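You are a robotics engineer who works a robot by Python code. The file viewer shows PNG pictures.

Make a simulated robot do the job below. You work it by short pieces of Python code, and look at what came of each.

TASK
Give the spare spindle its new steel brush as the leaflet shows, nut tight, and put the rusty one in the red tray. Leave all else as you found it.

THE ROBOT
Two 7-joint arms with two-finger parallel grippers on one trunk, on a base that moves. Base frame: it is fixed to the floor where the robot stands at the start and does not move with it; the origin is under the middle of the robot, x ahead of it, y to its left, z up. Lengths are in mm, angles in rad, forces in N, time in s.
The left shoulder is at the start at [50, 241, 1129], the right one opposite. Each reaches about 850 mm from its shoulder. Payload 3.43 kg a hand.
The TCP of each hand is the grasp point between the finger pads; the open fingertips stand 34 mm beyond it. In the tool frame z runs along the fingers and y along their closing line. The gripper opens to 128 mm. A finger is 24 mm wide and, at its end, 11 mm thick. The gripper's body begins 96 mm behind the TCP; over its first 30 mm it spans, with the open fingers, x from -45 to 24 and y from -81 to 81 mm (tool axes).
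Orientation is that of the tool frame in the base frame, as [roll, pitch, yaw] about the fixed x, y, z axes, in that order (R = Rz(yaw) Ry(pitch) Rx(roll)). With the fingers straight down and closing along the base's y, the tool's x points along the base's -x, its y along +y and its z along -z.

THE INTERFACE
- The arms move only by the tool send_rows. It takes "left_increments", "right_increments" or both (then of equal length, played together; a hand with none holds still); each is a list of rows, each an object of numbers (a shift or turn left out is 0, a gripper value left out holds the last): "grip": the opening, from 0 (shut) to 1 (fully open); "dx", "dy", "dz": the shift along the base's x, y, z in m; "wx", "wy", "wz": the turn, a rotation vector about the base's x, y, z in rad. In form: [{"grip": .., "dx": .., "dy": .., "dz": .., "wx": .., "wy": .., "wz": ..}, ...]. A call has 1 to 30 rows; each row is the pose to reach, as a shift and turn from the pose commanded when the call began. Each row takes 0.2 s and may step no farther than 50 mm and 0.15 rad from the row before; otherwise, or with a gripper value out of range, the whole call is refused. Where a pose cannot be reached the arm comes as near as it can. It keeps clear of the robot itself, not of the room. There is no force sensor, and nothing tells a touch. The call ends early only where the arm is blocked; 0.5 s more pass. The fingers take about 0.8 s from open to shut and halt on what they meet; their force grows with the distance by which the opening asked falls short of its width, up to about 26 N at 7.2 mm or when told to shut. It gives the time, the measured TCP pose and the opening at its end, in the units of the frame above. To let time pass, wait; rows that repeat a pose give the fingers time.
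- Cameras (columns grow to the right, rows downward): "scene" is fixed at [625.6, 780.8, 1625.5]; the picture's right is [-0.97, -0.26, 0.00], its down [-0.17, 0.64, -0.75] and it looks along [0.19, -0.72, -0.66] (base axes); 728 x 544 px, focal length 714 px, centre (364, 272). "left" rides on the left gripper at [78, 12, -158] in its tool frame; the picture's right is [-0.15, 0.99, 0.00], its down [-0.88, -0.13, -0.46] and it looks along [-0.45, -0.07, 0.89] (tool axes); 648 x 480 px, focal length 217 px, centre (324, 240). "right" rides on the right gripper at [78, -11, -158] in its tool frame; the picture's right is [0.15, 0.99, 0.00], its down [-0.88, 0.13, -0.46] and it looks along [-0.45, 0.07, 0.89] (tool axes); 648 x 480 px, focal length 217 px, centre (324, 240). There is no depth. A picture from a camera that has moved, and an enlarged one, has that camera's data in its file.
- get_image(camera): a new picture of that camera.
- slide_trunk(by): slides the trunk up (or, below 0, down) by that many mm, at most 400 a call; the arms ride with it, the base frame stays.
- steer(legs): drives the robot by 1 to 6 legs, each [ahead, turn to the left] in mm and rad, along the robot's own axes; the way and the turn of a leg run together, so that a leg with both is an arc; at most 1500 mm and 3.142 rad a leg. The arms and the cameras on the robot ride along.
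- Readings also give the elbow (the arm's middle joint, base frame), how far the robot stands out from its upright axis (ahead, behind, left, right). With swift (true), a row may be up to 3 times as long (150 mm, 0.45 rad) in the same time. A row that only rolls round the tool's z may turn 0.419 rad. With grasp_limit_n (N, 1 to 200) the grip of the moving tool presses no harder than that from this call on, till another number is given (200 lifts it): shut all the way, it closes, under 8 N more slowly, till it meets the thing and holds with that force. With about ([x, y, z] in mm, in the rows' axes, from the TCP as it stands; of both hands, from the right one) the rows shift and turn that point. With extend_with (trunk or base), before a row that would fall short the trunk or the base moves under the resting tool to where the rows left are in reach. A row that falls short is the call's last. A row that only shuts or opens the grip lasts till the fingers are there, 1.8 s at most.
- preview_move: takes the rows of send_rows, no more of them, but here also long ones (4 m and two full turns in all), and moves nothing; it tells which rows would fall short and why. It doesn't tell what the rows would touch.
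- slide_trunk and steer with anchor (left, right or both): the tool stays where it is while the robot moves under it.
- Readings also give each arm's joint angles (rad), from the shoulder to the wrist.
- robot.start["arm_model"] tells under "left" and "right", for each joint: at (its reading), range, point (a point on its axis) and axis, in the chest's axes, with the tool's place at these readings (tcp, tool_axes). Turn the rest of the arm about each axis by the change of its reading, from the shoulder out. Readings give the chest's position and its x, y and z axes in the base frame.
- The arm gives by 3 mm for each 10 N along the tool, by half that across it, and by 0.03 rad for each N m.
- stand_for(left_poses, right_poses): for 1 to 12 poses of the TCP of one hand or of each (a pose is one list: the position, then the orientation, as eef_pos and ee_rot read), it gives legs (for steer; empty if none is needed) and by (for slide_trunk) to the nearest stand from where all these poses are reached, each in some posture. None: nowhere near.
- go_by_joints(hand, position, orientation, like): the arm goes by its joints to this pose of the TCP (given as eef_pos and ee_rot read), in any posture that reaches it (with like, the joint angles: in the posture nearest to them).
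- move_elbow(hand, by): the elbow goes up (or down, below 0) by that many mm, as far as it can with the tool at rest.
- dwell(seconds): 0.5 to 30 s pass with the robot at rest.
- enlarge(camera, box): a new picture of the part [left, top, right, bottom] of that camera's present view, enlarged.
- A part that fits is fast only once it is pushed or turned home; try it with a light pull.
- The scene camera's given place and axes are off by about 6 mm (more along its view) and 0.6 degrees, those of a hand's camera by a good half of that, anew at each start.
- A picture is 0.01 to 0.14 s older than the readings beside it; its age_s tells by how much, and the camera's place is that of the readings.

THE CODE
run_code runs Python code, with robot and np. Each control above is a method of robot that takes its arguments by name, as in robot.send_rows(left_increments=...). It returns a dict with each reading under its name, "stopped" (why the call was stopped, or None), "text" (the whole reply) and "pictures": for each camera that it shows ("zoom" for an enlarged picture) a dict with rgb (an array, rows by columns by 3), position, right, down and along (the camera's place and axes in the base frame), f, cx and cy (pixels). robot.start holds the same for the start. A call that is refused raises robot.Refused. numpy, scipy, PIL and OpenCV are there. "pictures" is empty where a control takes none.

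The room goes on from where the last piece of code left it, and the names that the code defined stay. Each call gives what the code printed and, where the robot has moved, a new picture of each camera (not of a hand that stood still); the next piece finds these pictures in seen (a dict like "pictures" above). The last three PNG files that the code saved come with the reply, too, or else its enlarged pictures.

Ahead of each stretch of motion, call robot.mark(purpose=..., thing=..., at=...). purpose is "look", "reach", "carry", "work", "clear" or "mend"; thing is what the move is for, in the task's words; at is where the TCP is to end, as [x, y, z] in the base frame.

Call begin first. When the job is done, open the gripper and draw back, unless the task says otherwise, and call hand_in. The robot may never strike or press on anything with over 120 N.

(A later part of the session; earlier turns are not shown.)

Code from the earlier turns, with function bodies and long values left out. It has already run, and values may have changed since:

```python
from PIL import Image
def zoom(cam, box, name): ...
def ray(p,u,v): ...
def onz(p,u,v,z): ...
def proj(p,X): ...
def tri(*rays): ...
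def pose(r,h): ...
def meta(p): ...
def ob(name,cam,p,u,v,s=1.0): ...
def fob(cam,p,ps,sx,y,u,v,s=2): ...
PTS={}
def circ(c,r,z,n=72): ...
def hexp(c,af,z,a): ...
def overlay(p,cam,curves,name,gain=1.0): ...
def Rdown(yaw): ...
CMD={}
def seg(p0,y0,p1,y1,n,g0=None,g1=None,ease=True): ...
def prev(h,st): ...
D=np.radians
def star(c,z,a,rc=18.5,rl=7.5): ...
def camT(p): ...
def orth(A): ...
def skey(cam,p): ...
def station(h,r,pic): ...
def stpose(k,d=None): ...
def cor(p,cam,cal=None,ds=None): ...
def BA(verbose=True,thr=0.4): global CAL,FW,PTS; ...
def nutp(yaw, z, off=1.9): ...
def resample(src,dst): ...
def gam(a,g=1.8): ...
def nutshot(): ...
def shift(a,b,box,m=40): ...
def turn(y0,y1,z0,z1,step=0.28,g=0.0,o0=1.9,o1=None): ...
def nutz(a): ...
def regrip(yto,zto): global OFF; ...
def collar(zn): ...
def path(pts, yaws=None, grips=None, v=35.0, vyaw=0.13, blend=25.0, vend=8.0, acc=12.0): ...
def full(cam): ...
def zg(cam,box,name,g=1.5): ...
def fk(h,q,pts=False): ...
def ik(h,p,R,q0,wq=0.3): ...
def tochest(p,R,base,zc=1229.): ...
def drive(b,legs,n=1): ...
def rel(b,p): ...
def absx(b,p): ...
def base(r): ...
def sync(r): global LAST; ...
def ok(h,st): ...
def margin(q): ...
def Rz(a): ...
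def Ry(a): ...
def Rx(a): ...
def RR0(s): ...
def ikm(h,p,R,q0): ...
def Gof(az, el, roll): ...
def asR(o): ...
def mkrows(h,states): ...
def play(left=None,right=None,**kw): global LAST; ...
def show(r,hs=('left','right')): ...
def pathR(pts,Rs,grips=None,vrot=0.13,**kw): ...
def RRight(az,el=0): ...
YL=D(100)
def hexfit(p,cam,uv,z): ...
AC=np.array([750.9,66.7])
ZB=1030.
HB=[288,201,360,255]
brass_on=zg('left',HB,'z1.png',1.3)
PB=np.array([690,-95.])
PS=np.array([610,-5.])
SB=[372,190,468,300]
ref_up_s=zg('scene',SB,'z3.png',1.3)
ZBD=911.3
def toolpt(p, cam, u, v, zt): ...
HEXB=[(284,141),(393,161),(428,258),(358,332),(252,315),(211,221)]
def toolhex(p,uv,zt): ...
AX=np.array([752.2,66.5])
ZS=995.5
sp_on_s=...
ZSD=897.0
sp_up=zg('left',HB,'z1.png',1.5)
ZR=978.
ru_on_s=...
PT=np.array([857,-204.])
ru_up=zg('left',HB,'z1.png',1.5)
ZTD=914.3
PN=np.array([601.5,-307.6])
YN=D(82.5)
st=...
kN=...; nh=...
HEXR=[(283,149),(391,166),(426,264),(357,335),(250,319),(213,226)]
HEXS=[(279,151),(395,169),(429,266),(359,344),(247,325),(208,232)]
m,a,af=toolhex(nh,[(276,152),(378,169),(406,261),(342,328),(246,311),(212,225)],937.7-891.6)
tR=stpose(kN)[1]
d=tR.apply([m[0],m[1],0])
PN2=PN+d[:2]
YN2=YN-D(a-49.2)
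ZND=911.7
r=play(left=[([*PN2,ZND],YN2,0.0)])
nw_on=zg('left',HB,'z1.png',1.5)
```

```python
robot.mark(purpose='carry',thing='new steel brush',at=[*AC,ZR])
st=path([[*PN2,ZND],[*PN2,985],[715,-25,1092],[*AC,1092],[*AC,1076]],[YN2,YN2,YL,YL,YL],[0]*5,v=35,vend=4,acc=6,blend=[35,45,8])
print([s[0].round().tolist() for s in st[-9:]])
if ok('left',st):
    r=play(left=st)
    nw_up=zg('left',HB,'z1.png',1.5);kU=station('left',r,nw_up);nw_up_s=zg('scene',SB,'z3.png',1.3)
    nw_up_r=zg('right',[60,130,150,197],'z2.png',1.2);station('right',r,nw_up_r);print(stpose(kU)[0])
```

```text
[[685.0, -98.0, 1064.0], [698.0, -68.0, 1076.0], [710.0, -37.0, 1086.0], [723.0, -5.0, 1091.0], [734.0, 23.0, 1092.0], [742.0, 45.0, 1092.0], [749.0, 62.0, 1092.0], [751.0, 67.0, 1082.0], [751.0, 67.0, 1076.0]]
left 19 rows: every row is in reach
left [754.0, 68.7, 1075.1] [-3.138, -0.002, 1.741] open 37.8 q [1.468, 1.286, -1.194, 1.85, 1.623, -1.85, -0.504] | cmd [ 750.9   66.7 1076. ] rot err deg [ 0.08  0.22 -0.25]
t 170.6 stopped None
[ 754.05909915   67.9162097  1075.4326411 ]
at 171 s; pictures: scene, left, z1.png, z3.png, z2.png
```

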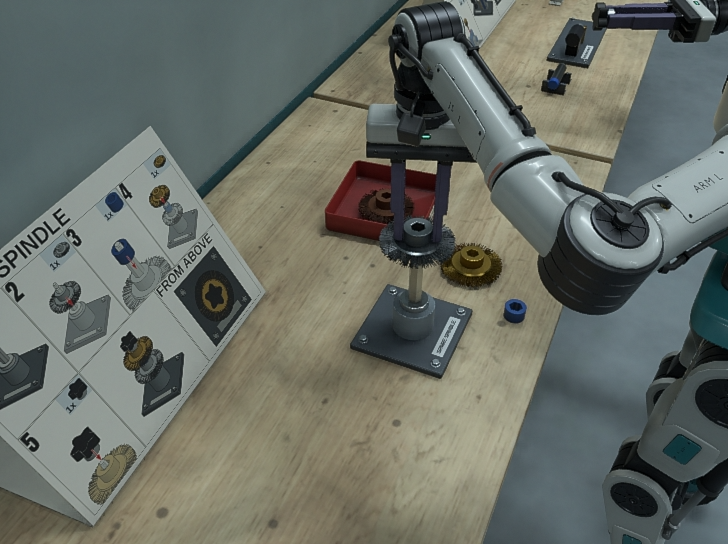

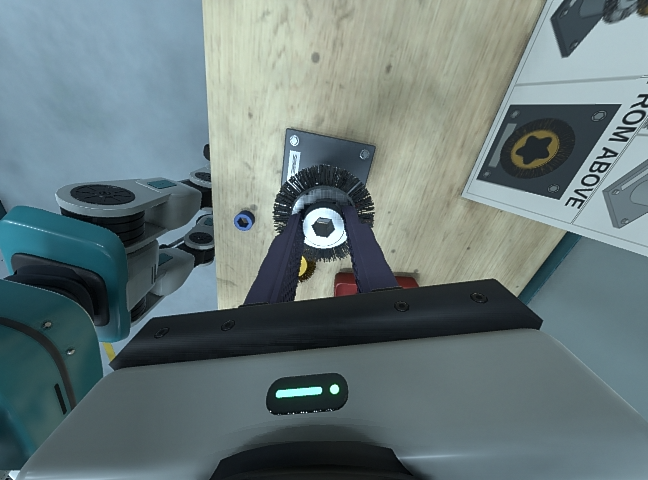

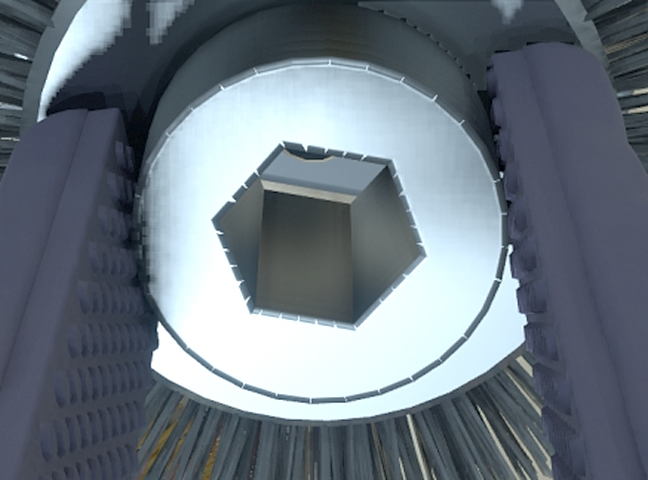

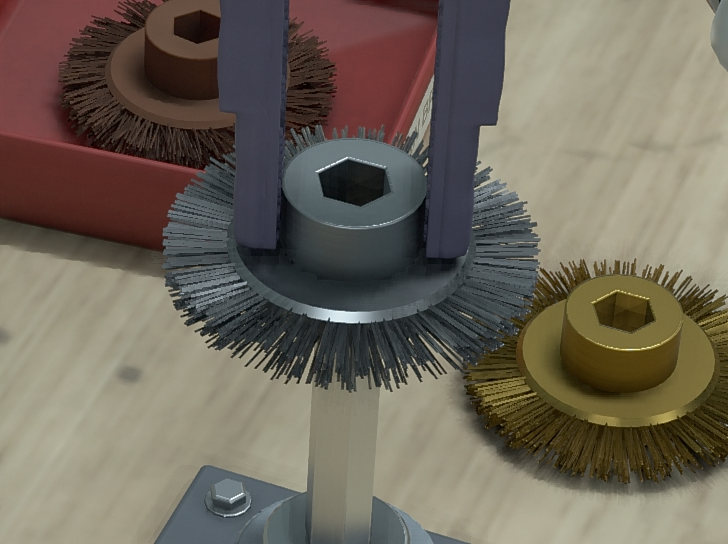

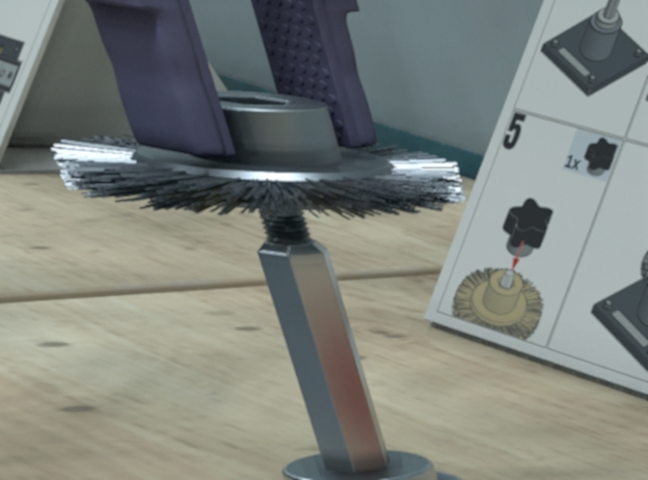

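```python
bl=zg('left',[278,118,386,198],'z1.png',1.0)
print([proj(cor(bl,'left'),PTS[n]).round(1) for n in('b_FL','b_BL')])
for z in(1054.7,1055.7,1056.7): print(z,hexfit(nw_up_s,'scene',[(316,173),(349,156),(384,165),(390,191),(360,206),(323,198)],z))
for z in(1064.3,1065.3): print('brass up',z,hexfit(ref_up_s,'scene',[(321,141),(354,124),(392,134),(397,159),(366,175),(328,165)],z))
print(toolhex(nw_up,[(283,140),(392,160),(427,256),(356,330),(250,313),(211,220)],19.7))
tp=stpose(kU)[0]
overlay(nw_up_r,'right',[circ(tp,19,1055.7),circ(tp,31,1037.7),hexp(AX,17,1005,D(51)),hexp(AX,17,926,D(51))],'z2.png',1.2)
```

```text
[array([ 94.3, 134.2]), array([520.7, 221.1])]
1054.7 (array([753.59027002,  66.81727859]), np.float64(52.577016481758264), np.float64(18.183571954167792))
1055.7 (array([753.3719846 ,  68.06583733]), np.float64(52.57701648175823), np.float64(18.151849641739435))
1056.7 (array([753.15369917,  69.31439608]), np.float64(52.577016481758335), np.float64(18.120127329311106))
brass up 1064.3 (array([752.7554387 ,  65.41991276]), np.float64(51.884286589506786), np.float64(18.452953181186633))
brass up 1065.3 (array([752.53491643,  66.69221756]), np.float64(51.88428658950682), np.float64(18.420212585520076))
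(array([ 0.09, -0.01]), np.float64(49.0), np.float64(19.07))
at 171 s; pictures: z1.png, z2.png
```

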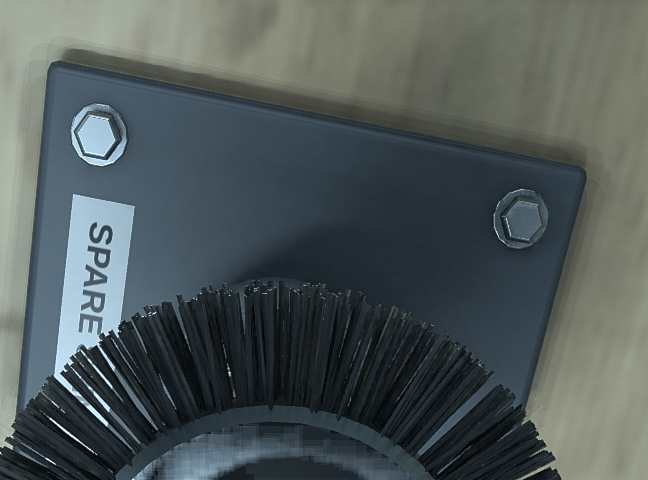

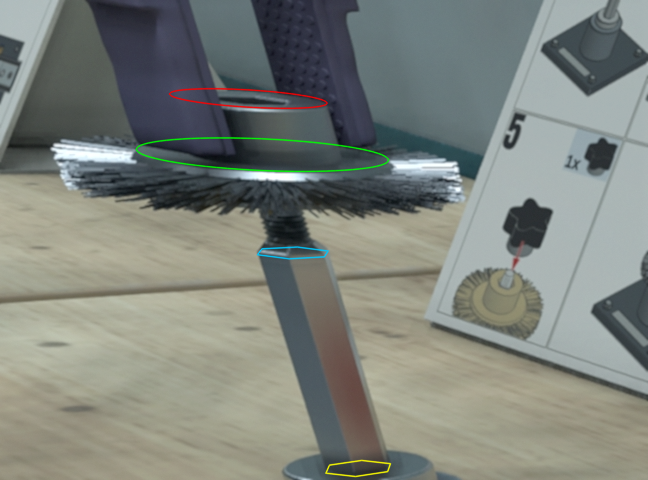

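```python
A2=np.array([749.9,65.4])
r=play(left=path([[*AC,1076],[*A2,1067],[*A2,1051]],[YL,YL+D(0.1),YL+D(0.1)],[0]*3,v=6,vend=4,acc=3,blend=3))
i1=zg('left',HB,'z1.png',1.5);k=station('left',r,i1);print(stpose(k)[0]);i2=zg('scene',SB,'z3.png',1.3)
```

```text
left [750.4, 66.9, 1052.7] [-3.14, -0.007, 1.744] open 37.8 q [1.419, 1.299, -1.213, 1.876, 1.592, -1.791, -0.497] | cmd [ 749.9   65.4 1051. ] rot err deg [ 0.38  0.16 -0.18]
t 171.9 stopped None
[ 751.50048508   67.19119984 1052.67605161]
at 172 s; pictures: scene, left, z1.png, z3.png
```

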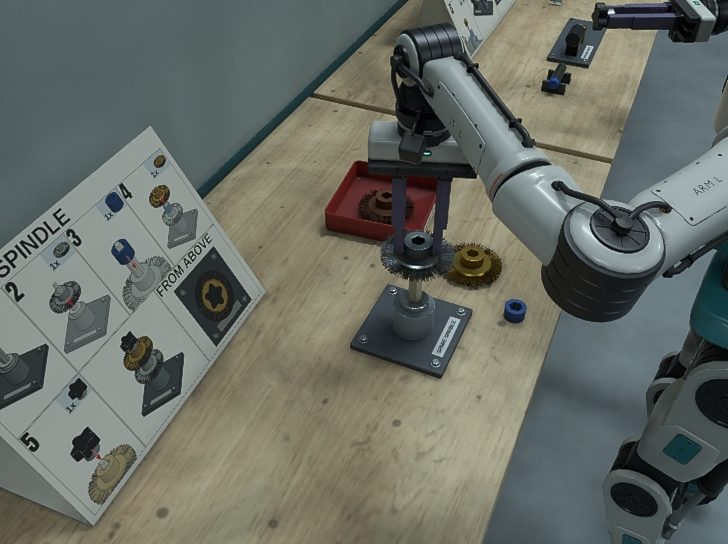

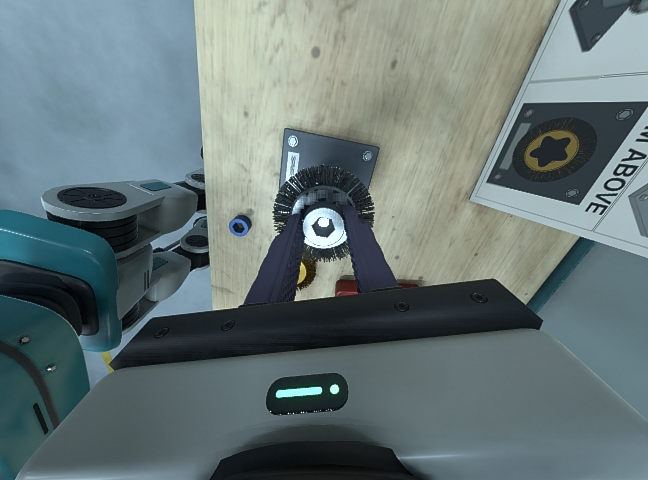

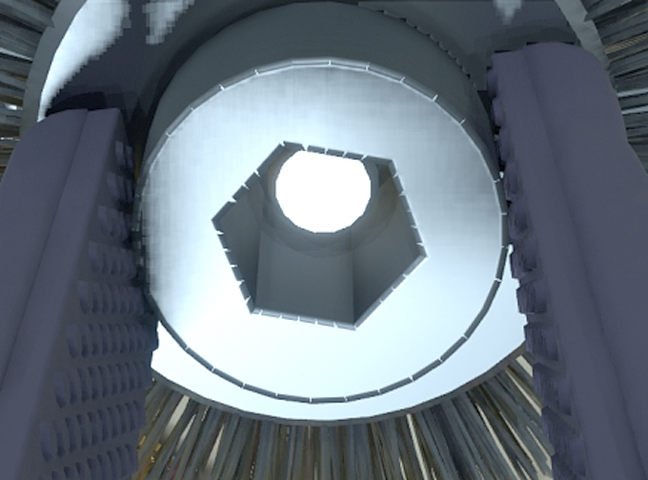

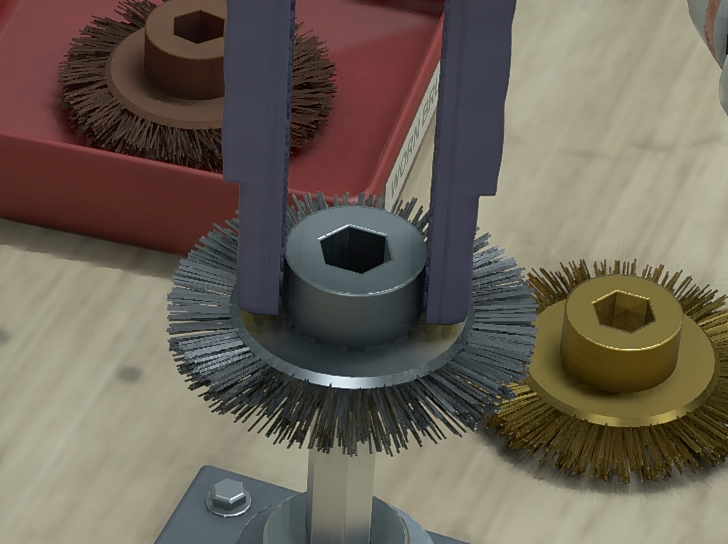

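```python
def onaxis(p,u,v):
    o,d=ray(cor(p,'scene'),u,v);t=np.dot(AX-o[:2],d[:2])/np.dot(d[:2],d[:2]);return (o+d*t).round(2)
print('hub top',onaxis(i2,354.5,249.5))
print('stud in tool',toolpt(i1,'left',323,187,33.8).round(2),' ref brass on:',toolpt(brass_on,'left',318,280,19.7-8.9).round(2))
i3=zg('right',[65,135,137,189],'z2.png',1.2)
```

```text
hub top [ 752.34   66.52 1031.75]
stud in tool [-0.28  0.27 33.8 ]  ref brass on: [-0.37 -0.25 10.8 ]
at 172 s; pictures: z2.png
```

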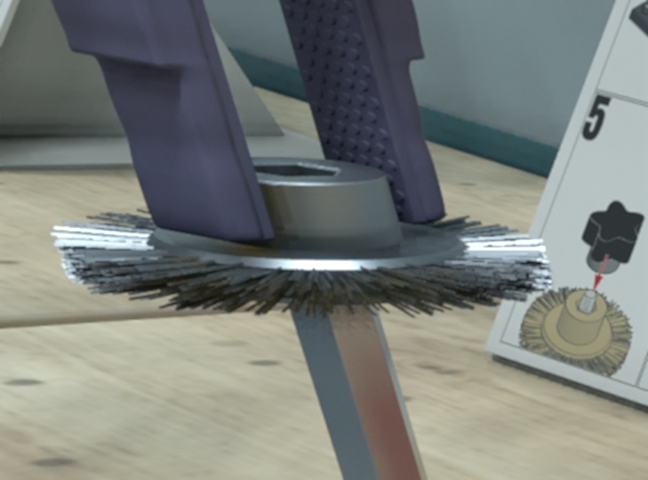

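```python
A3=np.array([750.5,65.9])
r=play(left=path([[*A2,1051],[*A3,ZR-0.7]],[YL+D(0.1)]*2,[0]*2,v=12,vend=3,acc=3))
i1=zg('left',HB,'z1.png',1.5);i2=zg('scene',[365,235,485,325],'z2.png',1.3)
Image.fromarray(np.hstack([gam(ru_on_s['rgb'][:,80:540],1.3),gam(i2['rgb'][:,80:540],1.3)])).save('z2.png')
```

```text
left [751.3, 67.3, 980.1] [-3.138, -0.003, 1.744] open 37.8 q [1.269, 1.314, -1.276, 1.885, 1.501, -1.6, -0.511] | cmd [750.5  65.9 977.3] rot err deg [ 0.13  0.23 -0.18]
t 174.0 stopped None
at 174 s; pictures: scene, right, left, z1.png, z2.png
```

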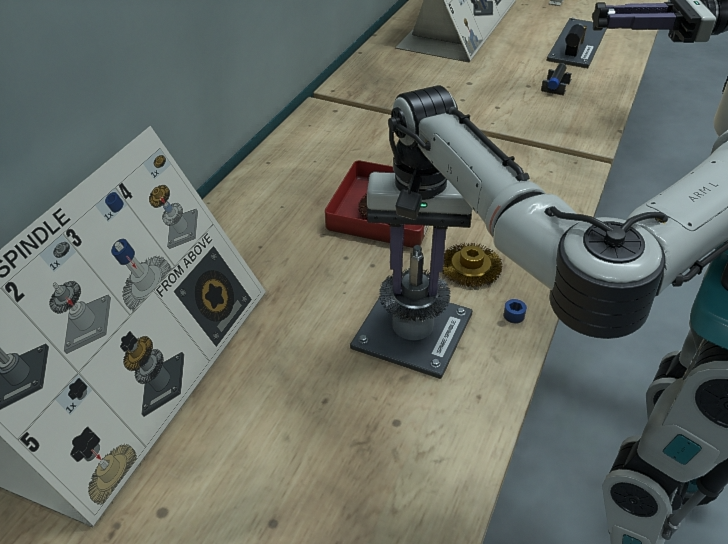

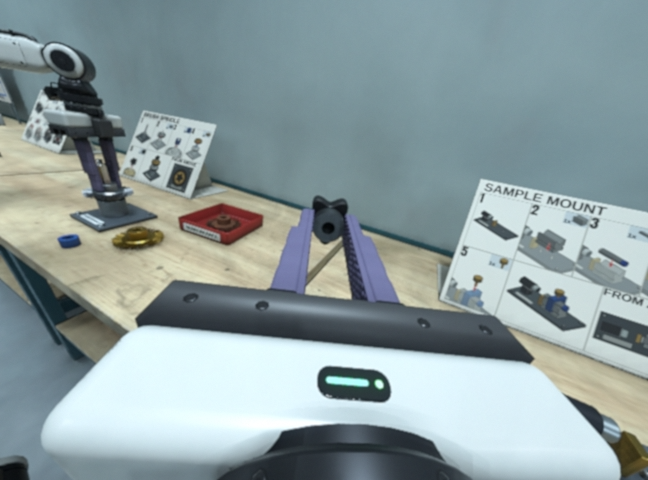

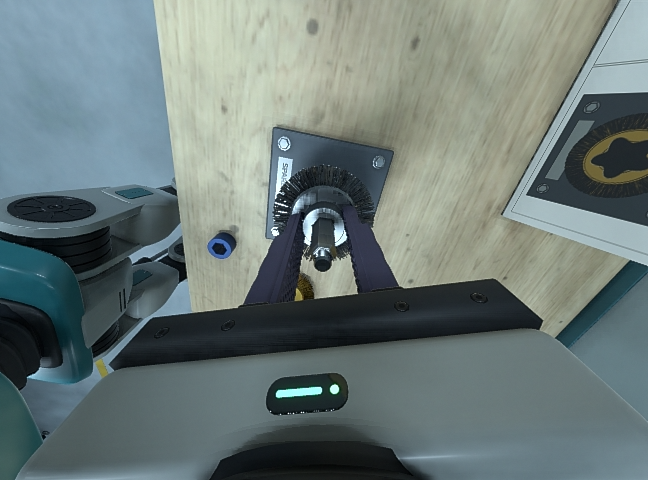

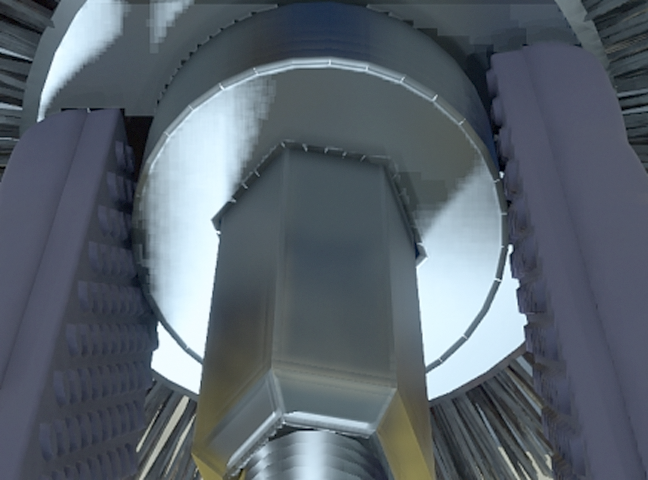

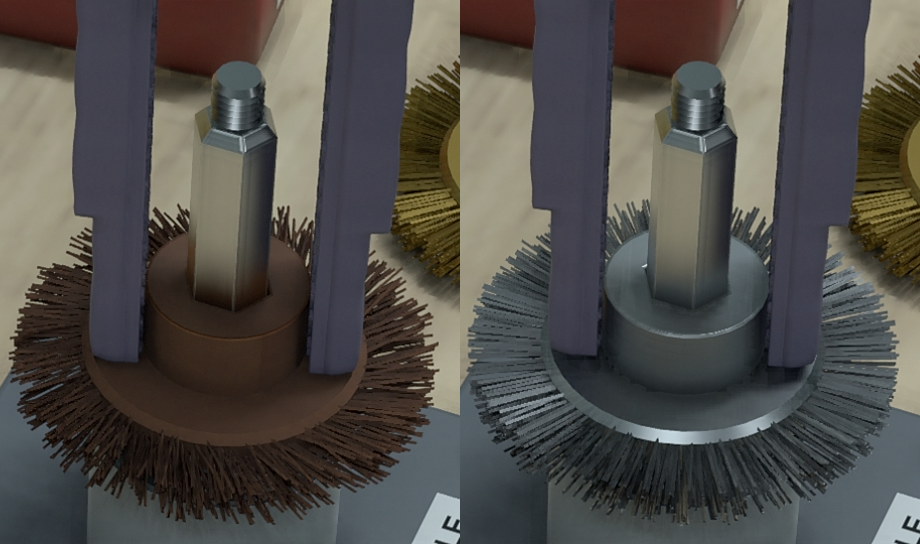

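```python
robot.mark(purpose='clear',thing='new steel brush',at=[*AC,1065])
c=CMD['left'];play(left=[(c['p'],c['yaw'],0.41)])
st=path([c['p'],[*AC,1072],[*PS,1072],[*PS,ZSD]],[YL]*4,[0.41,0.41,0.38,0.36],v=35,vend=5,acc=8,blend=[14,55])
if ok('left',st):
    robot.mark(purpose='reach',thing='blue spacer',at=[*PS,ZSD])
    play(left=st);pre=zg('left',HB,'z3.png',1.5)
    r=play(left=[([*PS,ZSD],YL,0.0)])
    sp2_on=zg('left',HB,'z1.png',1.5);station('left',r,sp2_on);i2=zg('scene',[365,235,485,325],'z2.png',1.3)
```

```text
left [752.6, 65.7, 977.8] [-3.138, -0.003, 1.744] open 52.5 q [1.267, 1.312, -1.278, 1.885, 1.499, -1.599, -0.511] | cmd [750.5  65.9 977.3] rot err deg [ 0.13  0.23 -0.18]
t 175.0 stopped None
left 15 rows: every row is in reach
left [611.2, -5.8, 896.9] [-3.137, -0.004, 1.748] open 46.4 q [1.117, 1.295, -1.492, 2.354, 1.234, -1.41, 0.014] | cmd [610.  -5. 897.] rot err deg [0.18 0.3  0.15]
t 178.5 stopped None
left [611.2, -5.8, 897.0] [-3.137, -0.004, 1.748] open 31.0 q [1.117, 1.295, -1.492, 2.354, 1.234, -1.41, 0.016] | cmd [610.  -5. 897.] rot err deg [0.18 0.3  0.15]
t 179.9 stopped None
at 180 s; pictures: scene, right, left, z3.png, z1.png, z2.png
```

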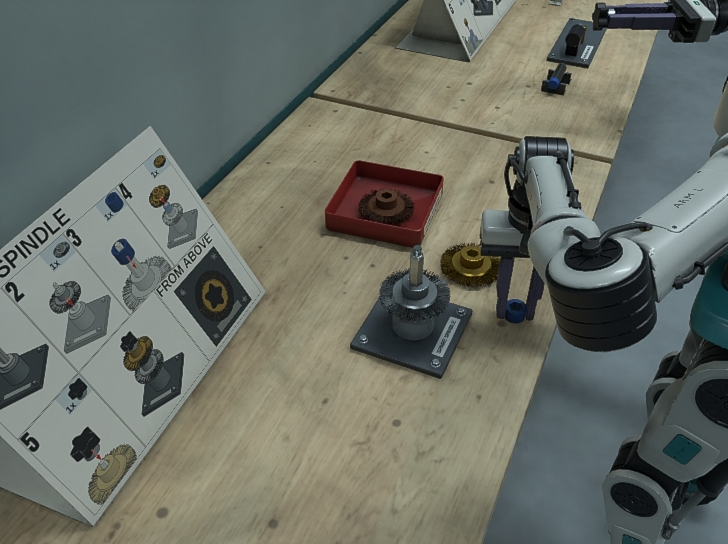

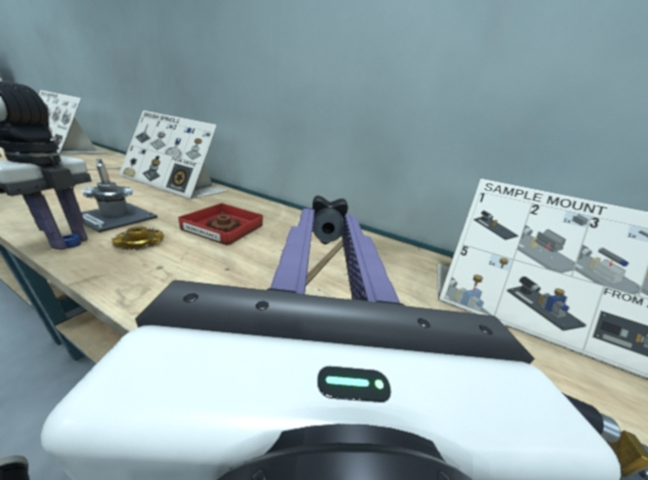

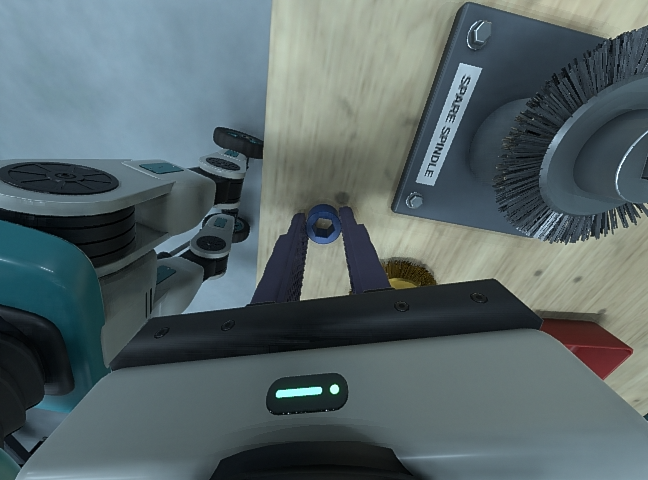

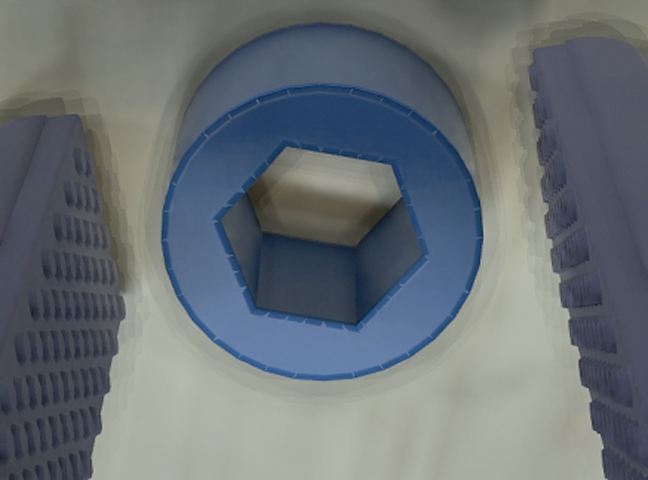

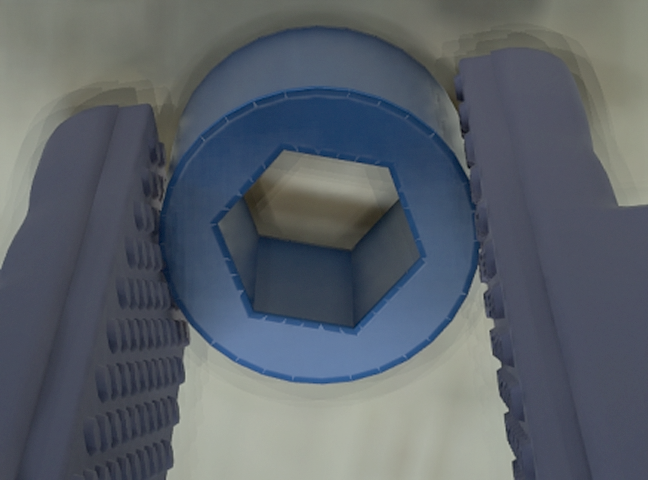

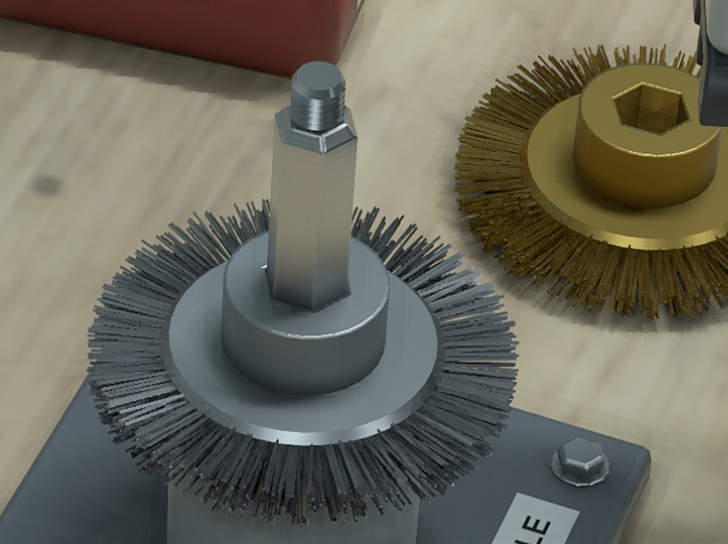

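```python
print(toolhex(sp2_on,[(282,142),(395,162),(427,259),(357,335),(246,316),(209,222)],17.7))
A4=np.array([750.0,65.3])
robot.mark(purpose='carry',thing='blue spacer',at=[*A4,ZS])
st=path([[*PS,ZSD],[*PS,1078],[*A4,1078],[*A4,1062]],[YL]*4,[0]*4,v=35,vend=4,acc=6,blend=[55,8])
if ok('left',st):
    r=play(left=st)
    u1=zg('left',HB,'z1.png',1.5);k=station('left',r,u1);print(stpose(k)[0]);u2=zg('scene',SB,'z3.png',1.3);u3=zg('right',[65,135,137,189],'z2.png',1.2)
```

```text
(array([0.66, 0.03]), np.float64(49.3), np.float64(19.2))
left 15 rows: every row is in reach
left [751.5, 64.2, 1063.4] [-3.141, -0.002, 1.747] open 31.0 q [1.456, 1.293, -1.222, 1.868, 1.613, -1.81, -0.494] | cmd [ 750.    65.3 1062. ] rot err deg [0.11 0.05 0.1 ]
t 183.4 stopped None
[ 751.62180567   64.4570062  1062.99065233]
at 183 s; pictures: scene, left, z1.png, z3.png, z2.png
```

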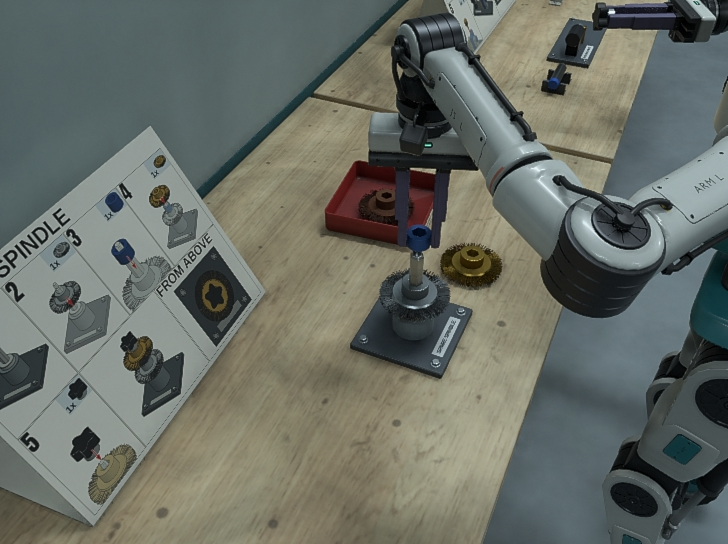

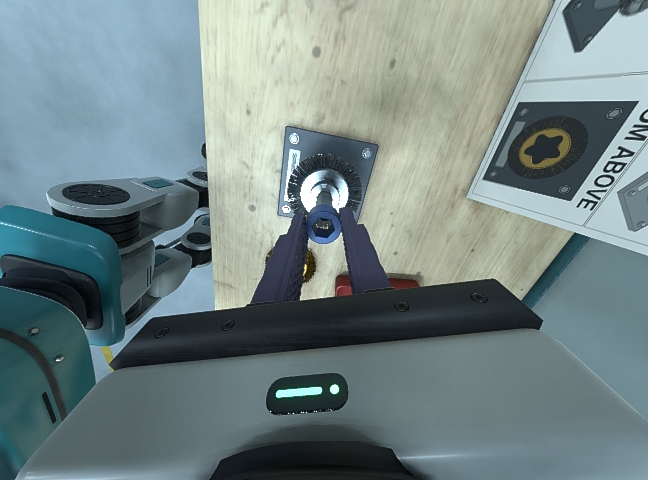

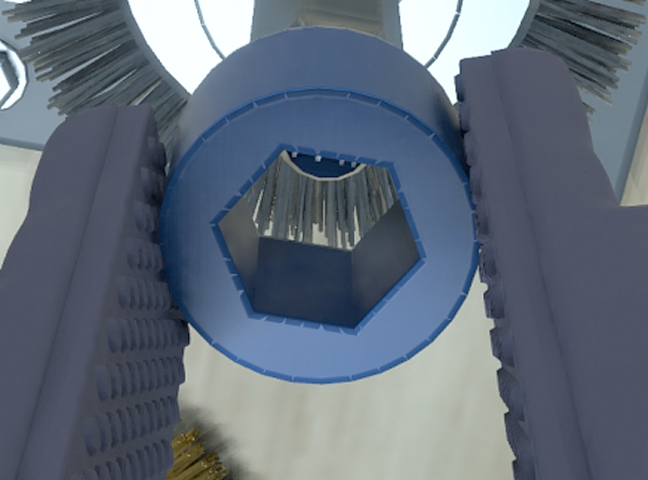

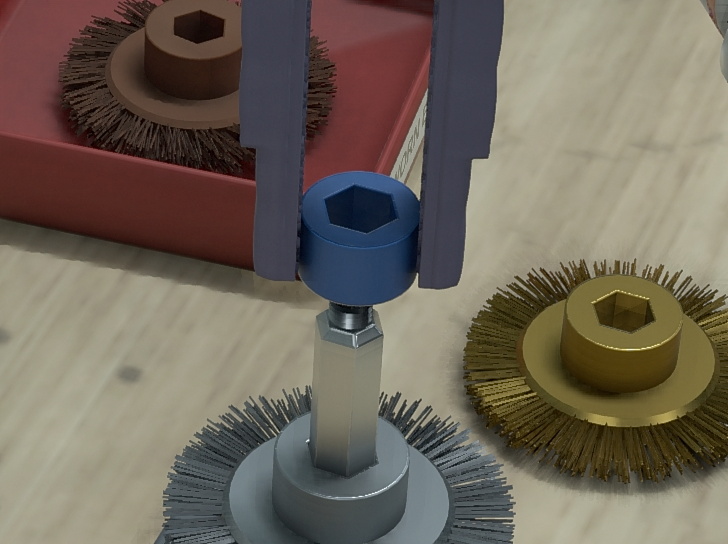

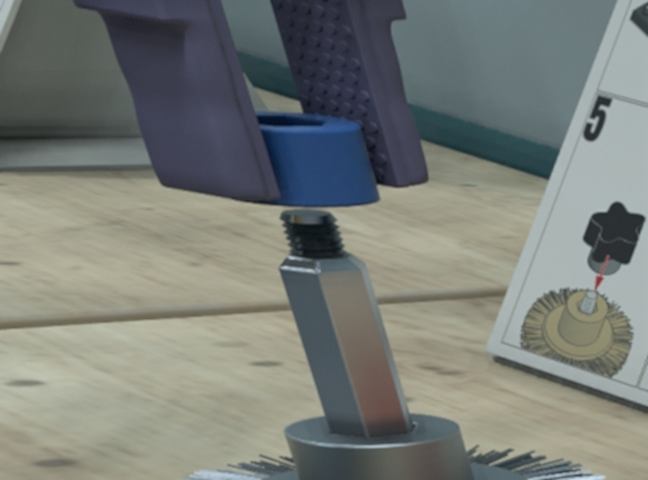

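```python
st_t=toolpt(u1,'left',323,137,44.1);print('stud in tool',st_t.round(2),'-> base offset of stud from bore',stpose(k)[1].apply(st_t-[0.66,0.03,44.1]).round(2))
for z in(1044,1045,1046): print(z,hexfit(u2,'scene',[(324,200),(355,184),(392,194),(399,219),(367,236),(330,226)],z))
station('right',r,u3)
overlay(u3,'right',[circ(AX,16,1025),circ(AX,16,1045),circ(AX,5,1018.9),hexp(AX,17,1005,D(51))],'z2.png',1.2)
overlay(u1,'left',[circ(AX,5,1018.9),circ(AX,19,958),hexp(AX,19,1045,D(51))],'z1.png',1.2)
```

```text
stud in tool [ 1.45  0.54 44.1 ] -> base offset of stud from bore [0.36 0.86 0.  ]
1044 (array([751.52774253,  64.68071188]), np.float64(51.9564764481576), np.float64(18.586996214347923))
1045 (array([751.31698939,  65.9100502 ]), np.float64(51.95647644815759), np.float64(18.555164303813772))
1046 (array([751.10623624,  67.13938853]), np.float64(51.95647644815776), np.float64(18.52333239327959))
at 183 s; pictures: z2.png, z1.png
```

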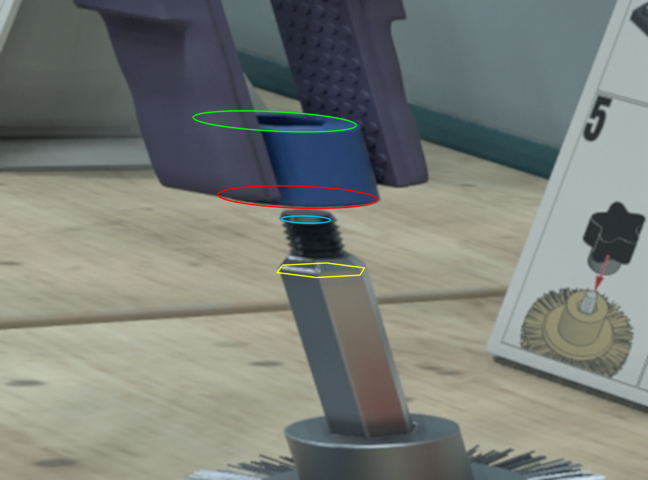

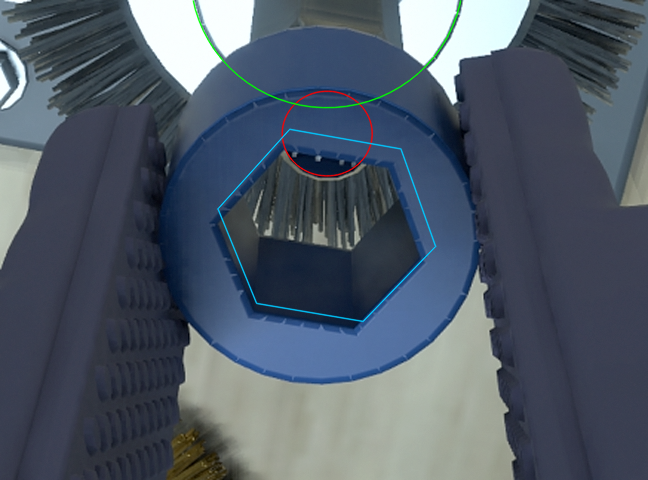

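```python
A5=np.array([750.7,66.1])
r=play(left=path([[*A4,1062],[*A5,1053],[*A5,1035]],[YL]*3,[0]*3,v=7,vend=4,acc=3,blend=3))
u4=zg('left',HB,'z1.png',1.5);sh=shift(u1['rgb'],u4['rgb'],(200,325,430,390),15);print(sh)
u5=zg('scene',SB,'z3.png',1.3)
if r['left_eef_pos'][2]<1038.5 and abs(sh[1])<=2:
    r=play(left=path([[*A5,1035],[*A5,ZS]],[YL]*2,[0]*2,v=10,vend=3,acc=3))
    i2=zg('scene',[365,215,485,305],'z2.png',1.3)
    Image.fromarray(np.hstack([gam(sp_on_s['rgb'][:,80:540],1.3),gam(i2['rgb'][:,80:540],1.3)])).save('z2.png')
```

```text
left [751.6, 65.0, 1033.6] [-3.139, -0.002, 1.745] open 31.0 q [1.398, 1.309, -1.244, 1.88, 1.578, -1.74, -0.504] | cmd [ 750.7   66.1 1035. ] rot err deg [ 0.09  0.17 -0.02]
t 184.6 stopped None
(0, 0, 0.996)
left [752.4, 64.5, 997.5] [-3.139, -0.002, 1.745] open 31.0 q [1.318, 1.318, -1.278, 1.887, 1.527, -1.641, -0.508] | cmd [750.7  66.1 995.5] rot err deg [ 0.09  0.17 -0.02]
t 186.0 stopped None
at 186 s; pictures: scene, left, z1.png, z3.png, z2.png
```

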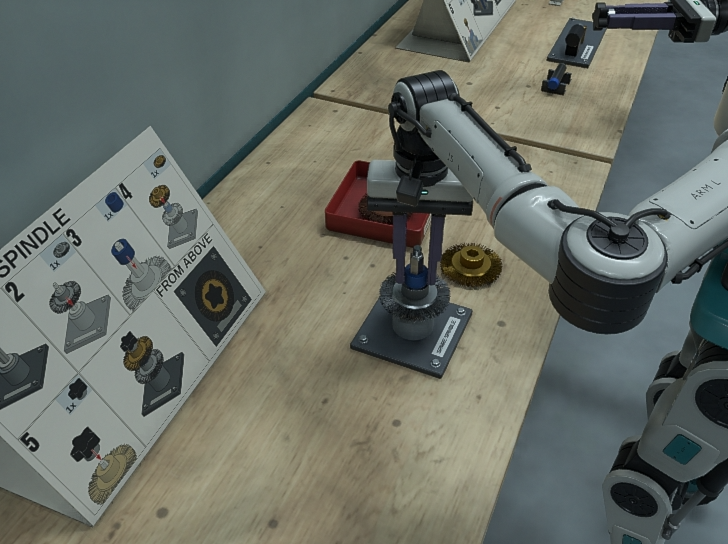

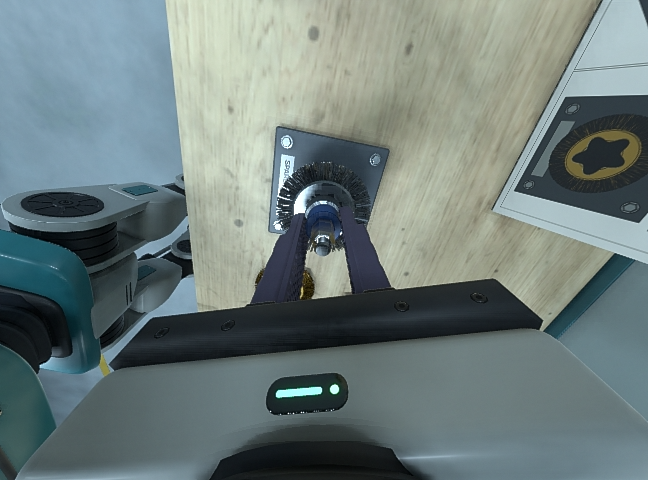

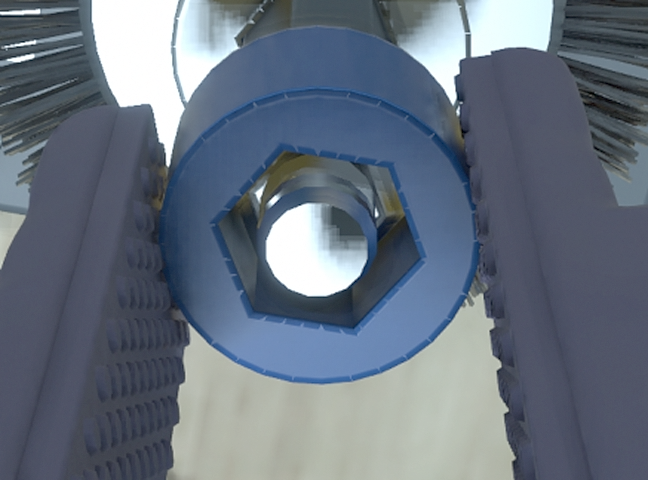

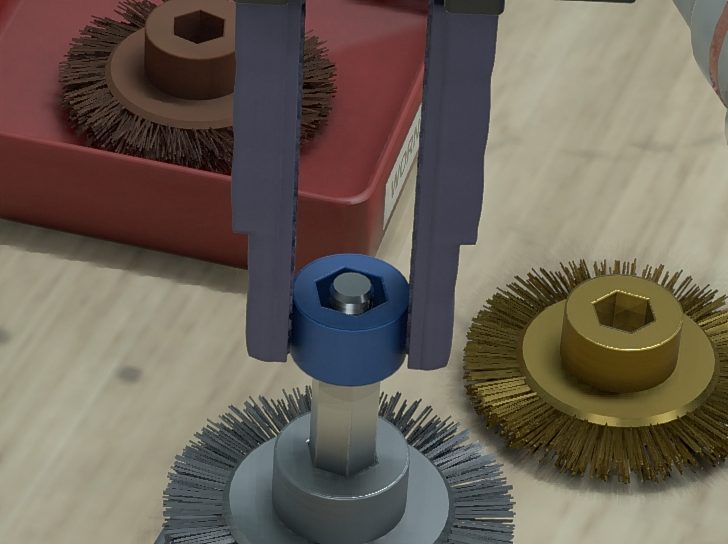

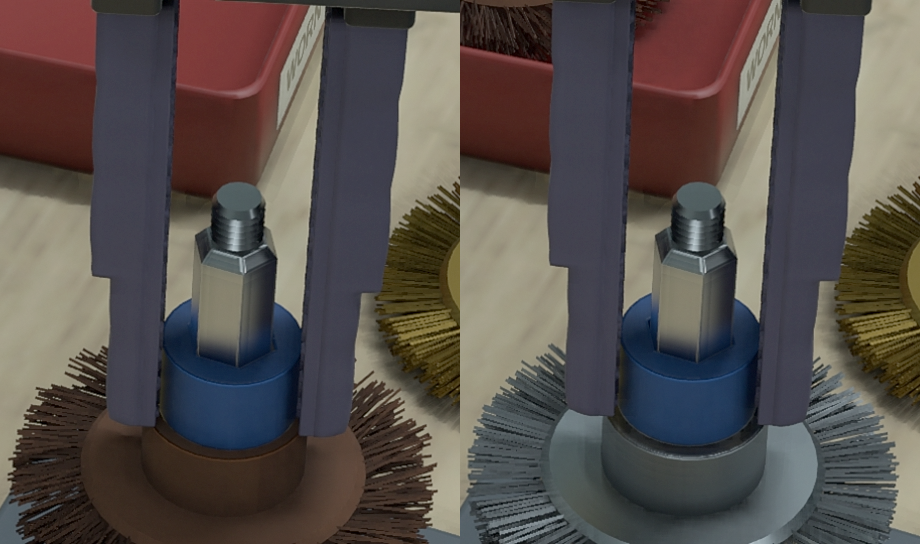

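```python
robot.mark(purpose='clear',thing='blue spacer',at=[*AC,1065])
c=CMD['left'];play(left=[(c['p'],c['yaw'],0.36)])
st=path([c['p'],[*AC,1072],[*PB,1072],[*PB,ZBD]],[YL]*4,[0.36,0.37,0.42,0.41],v=35,vend=5,acc=8,blend=[14,60])
if ok('left',st):
    robot.mark(purpose='reach',thing='brass brush',at=[*PB,ZBD])
    play(left=st)
    r=play(left=[([*PB,ZBD],YL,0.0)])
    br2_on=zg('left',HB,'z1.png',1.3);station('left',r,br2_on);i2=zg('scene',[365,215,485,305],'z2.png',1.3)
```

```text
left [752.5, 65.8, 995.5] [-3.141, -0.004, 1.745] open 46.0 q [1.316, 1.318, -1.279, 1.89, 1.525, -1.637, -0.506] | cmd [750.7  66.1 995.5] rot err deg [ 0.22  0.07 -0.02]
t 186.8 stopped None
left 15 rows: every row is in reach
left [691.6, -96.5, 911.3] [-3.141, -0.002, 1.747] open 53.0 q [1.203, 0.92, -1.412, 2.002, 1.316, -1.541, 0.002] | cmd [690.  -95.  911.3] rot err deg [0.11 0.05 0.1 ]
t 190.3 stopped None
left [691.8, -96.5, 911.2] [-3.139, -0.002, 1.747] open 37.6 q [1.203, 0.918, -1.412, 2.0, 1.316, -1.541, 0.0] | cmd [690.  -95.  911.3] rot err deg [0.09 0.17 0.1 ]
t 191.4 stopped None
at 191 s; pictures: scene, left, z1.png, z2.png
```

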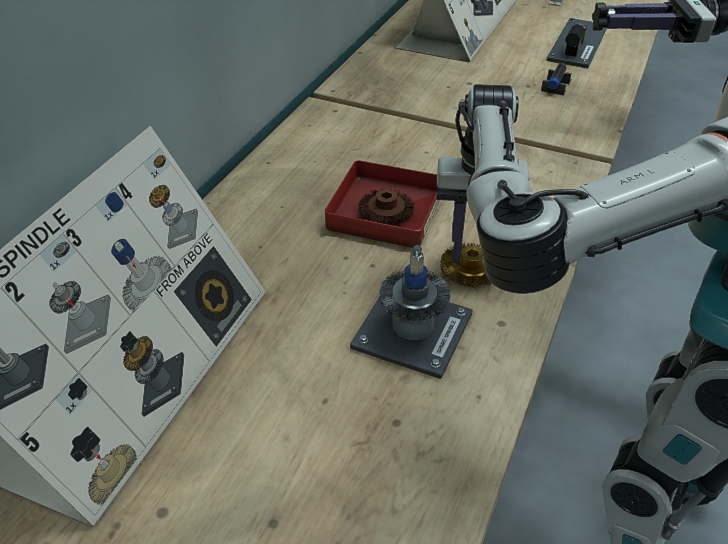

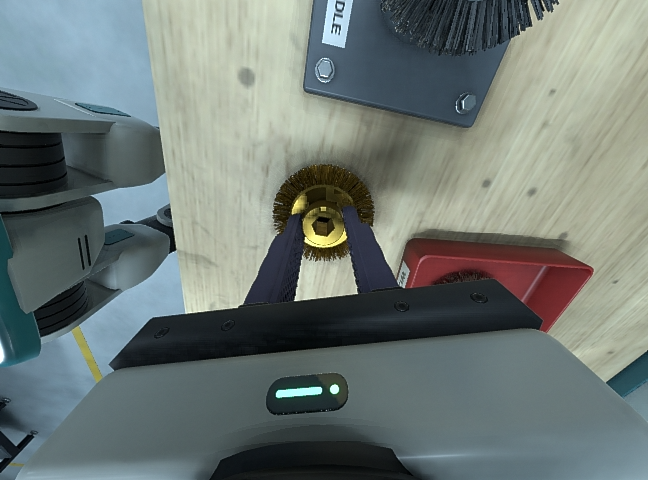

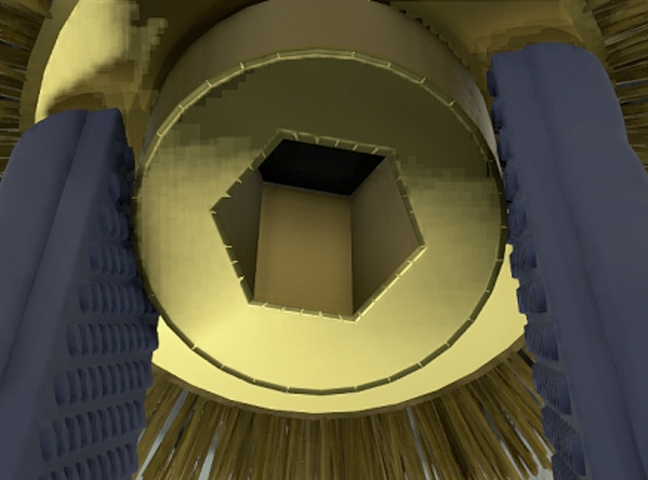

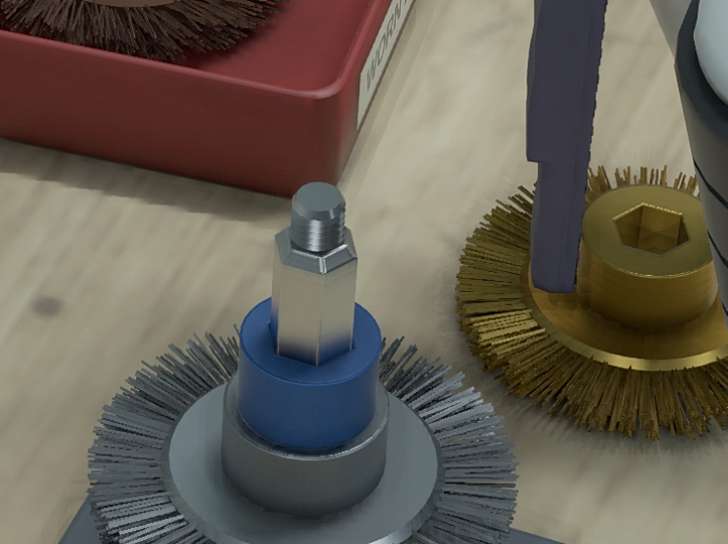

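```python
mB=toolhex(br2_on,[(280,129),(393,149),(426,245),(356,321),(249,304),(211,210)],20.0);print(mB)
A6=np.array([750.4,64.8])
robot.mark(purpose='carry',thing='brass brush',at=[*A6,ZB])
st=path([[*PB,ZBD],[*PB,1092],[*A6,1092],[*A6,1075]],[YL]*4,[0]*4,v=35,vend=4,acc=6,blend=[60,8])
if ok('left',st):
    r=play(left=st)
    u1=zg('left',HB,'z1.png',1.3);k=station('left',r,u1);print(stpose(k)[0]);u2=zg('scene',SB,'z3.png',1.3)
    bl=zg('left',[278,118,386,198],'z2.png',1.0);print([proj(cor(bl,'left'),PTS[n]).round(1) for n in('b_FL','b_BL')])
```

```text
(array([1.06, 0.07]), np.float64(48.7), np.float64(19.17))
left 15 rows: every row is in reach
left [751.6, 65.5, 1073.0] [-3.139, -0.002, 1.747] open 37.6 q [1.527, 1.292, -1.269, 1.859, 1.635, -1.827, -0.494] | cmd [ 750.4   64.8 1075. ] rot err deg [0.09 0.17 0.1 ]
t 194.7 stopped None
[ 751.31847809   64.90581848 1073.81604193]
[array([104.7, 121.2]), array([533.7, 211.6])]
at 195 s; pictures: scene, left, z1.png, z3.png, z2.png
```

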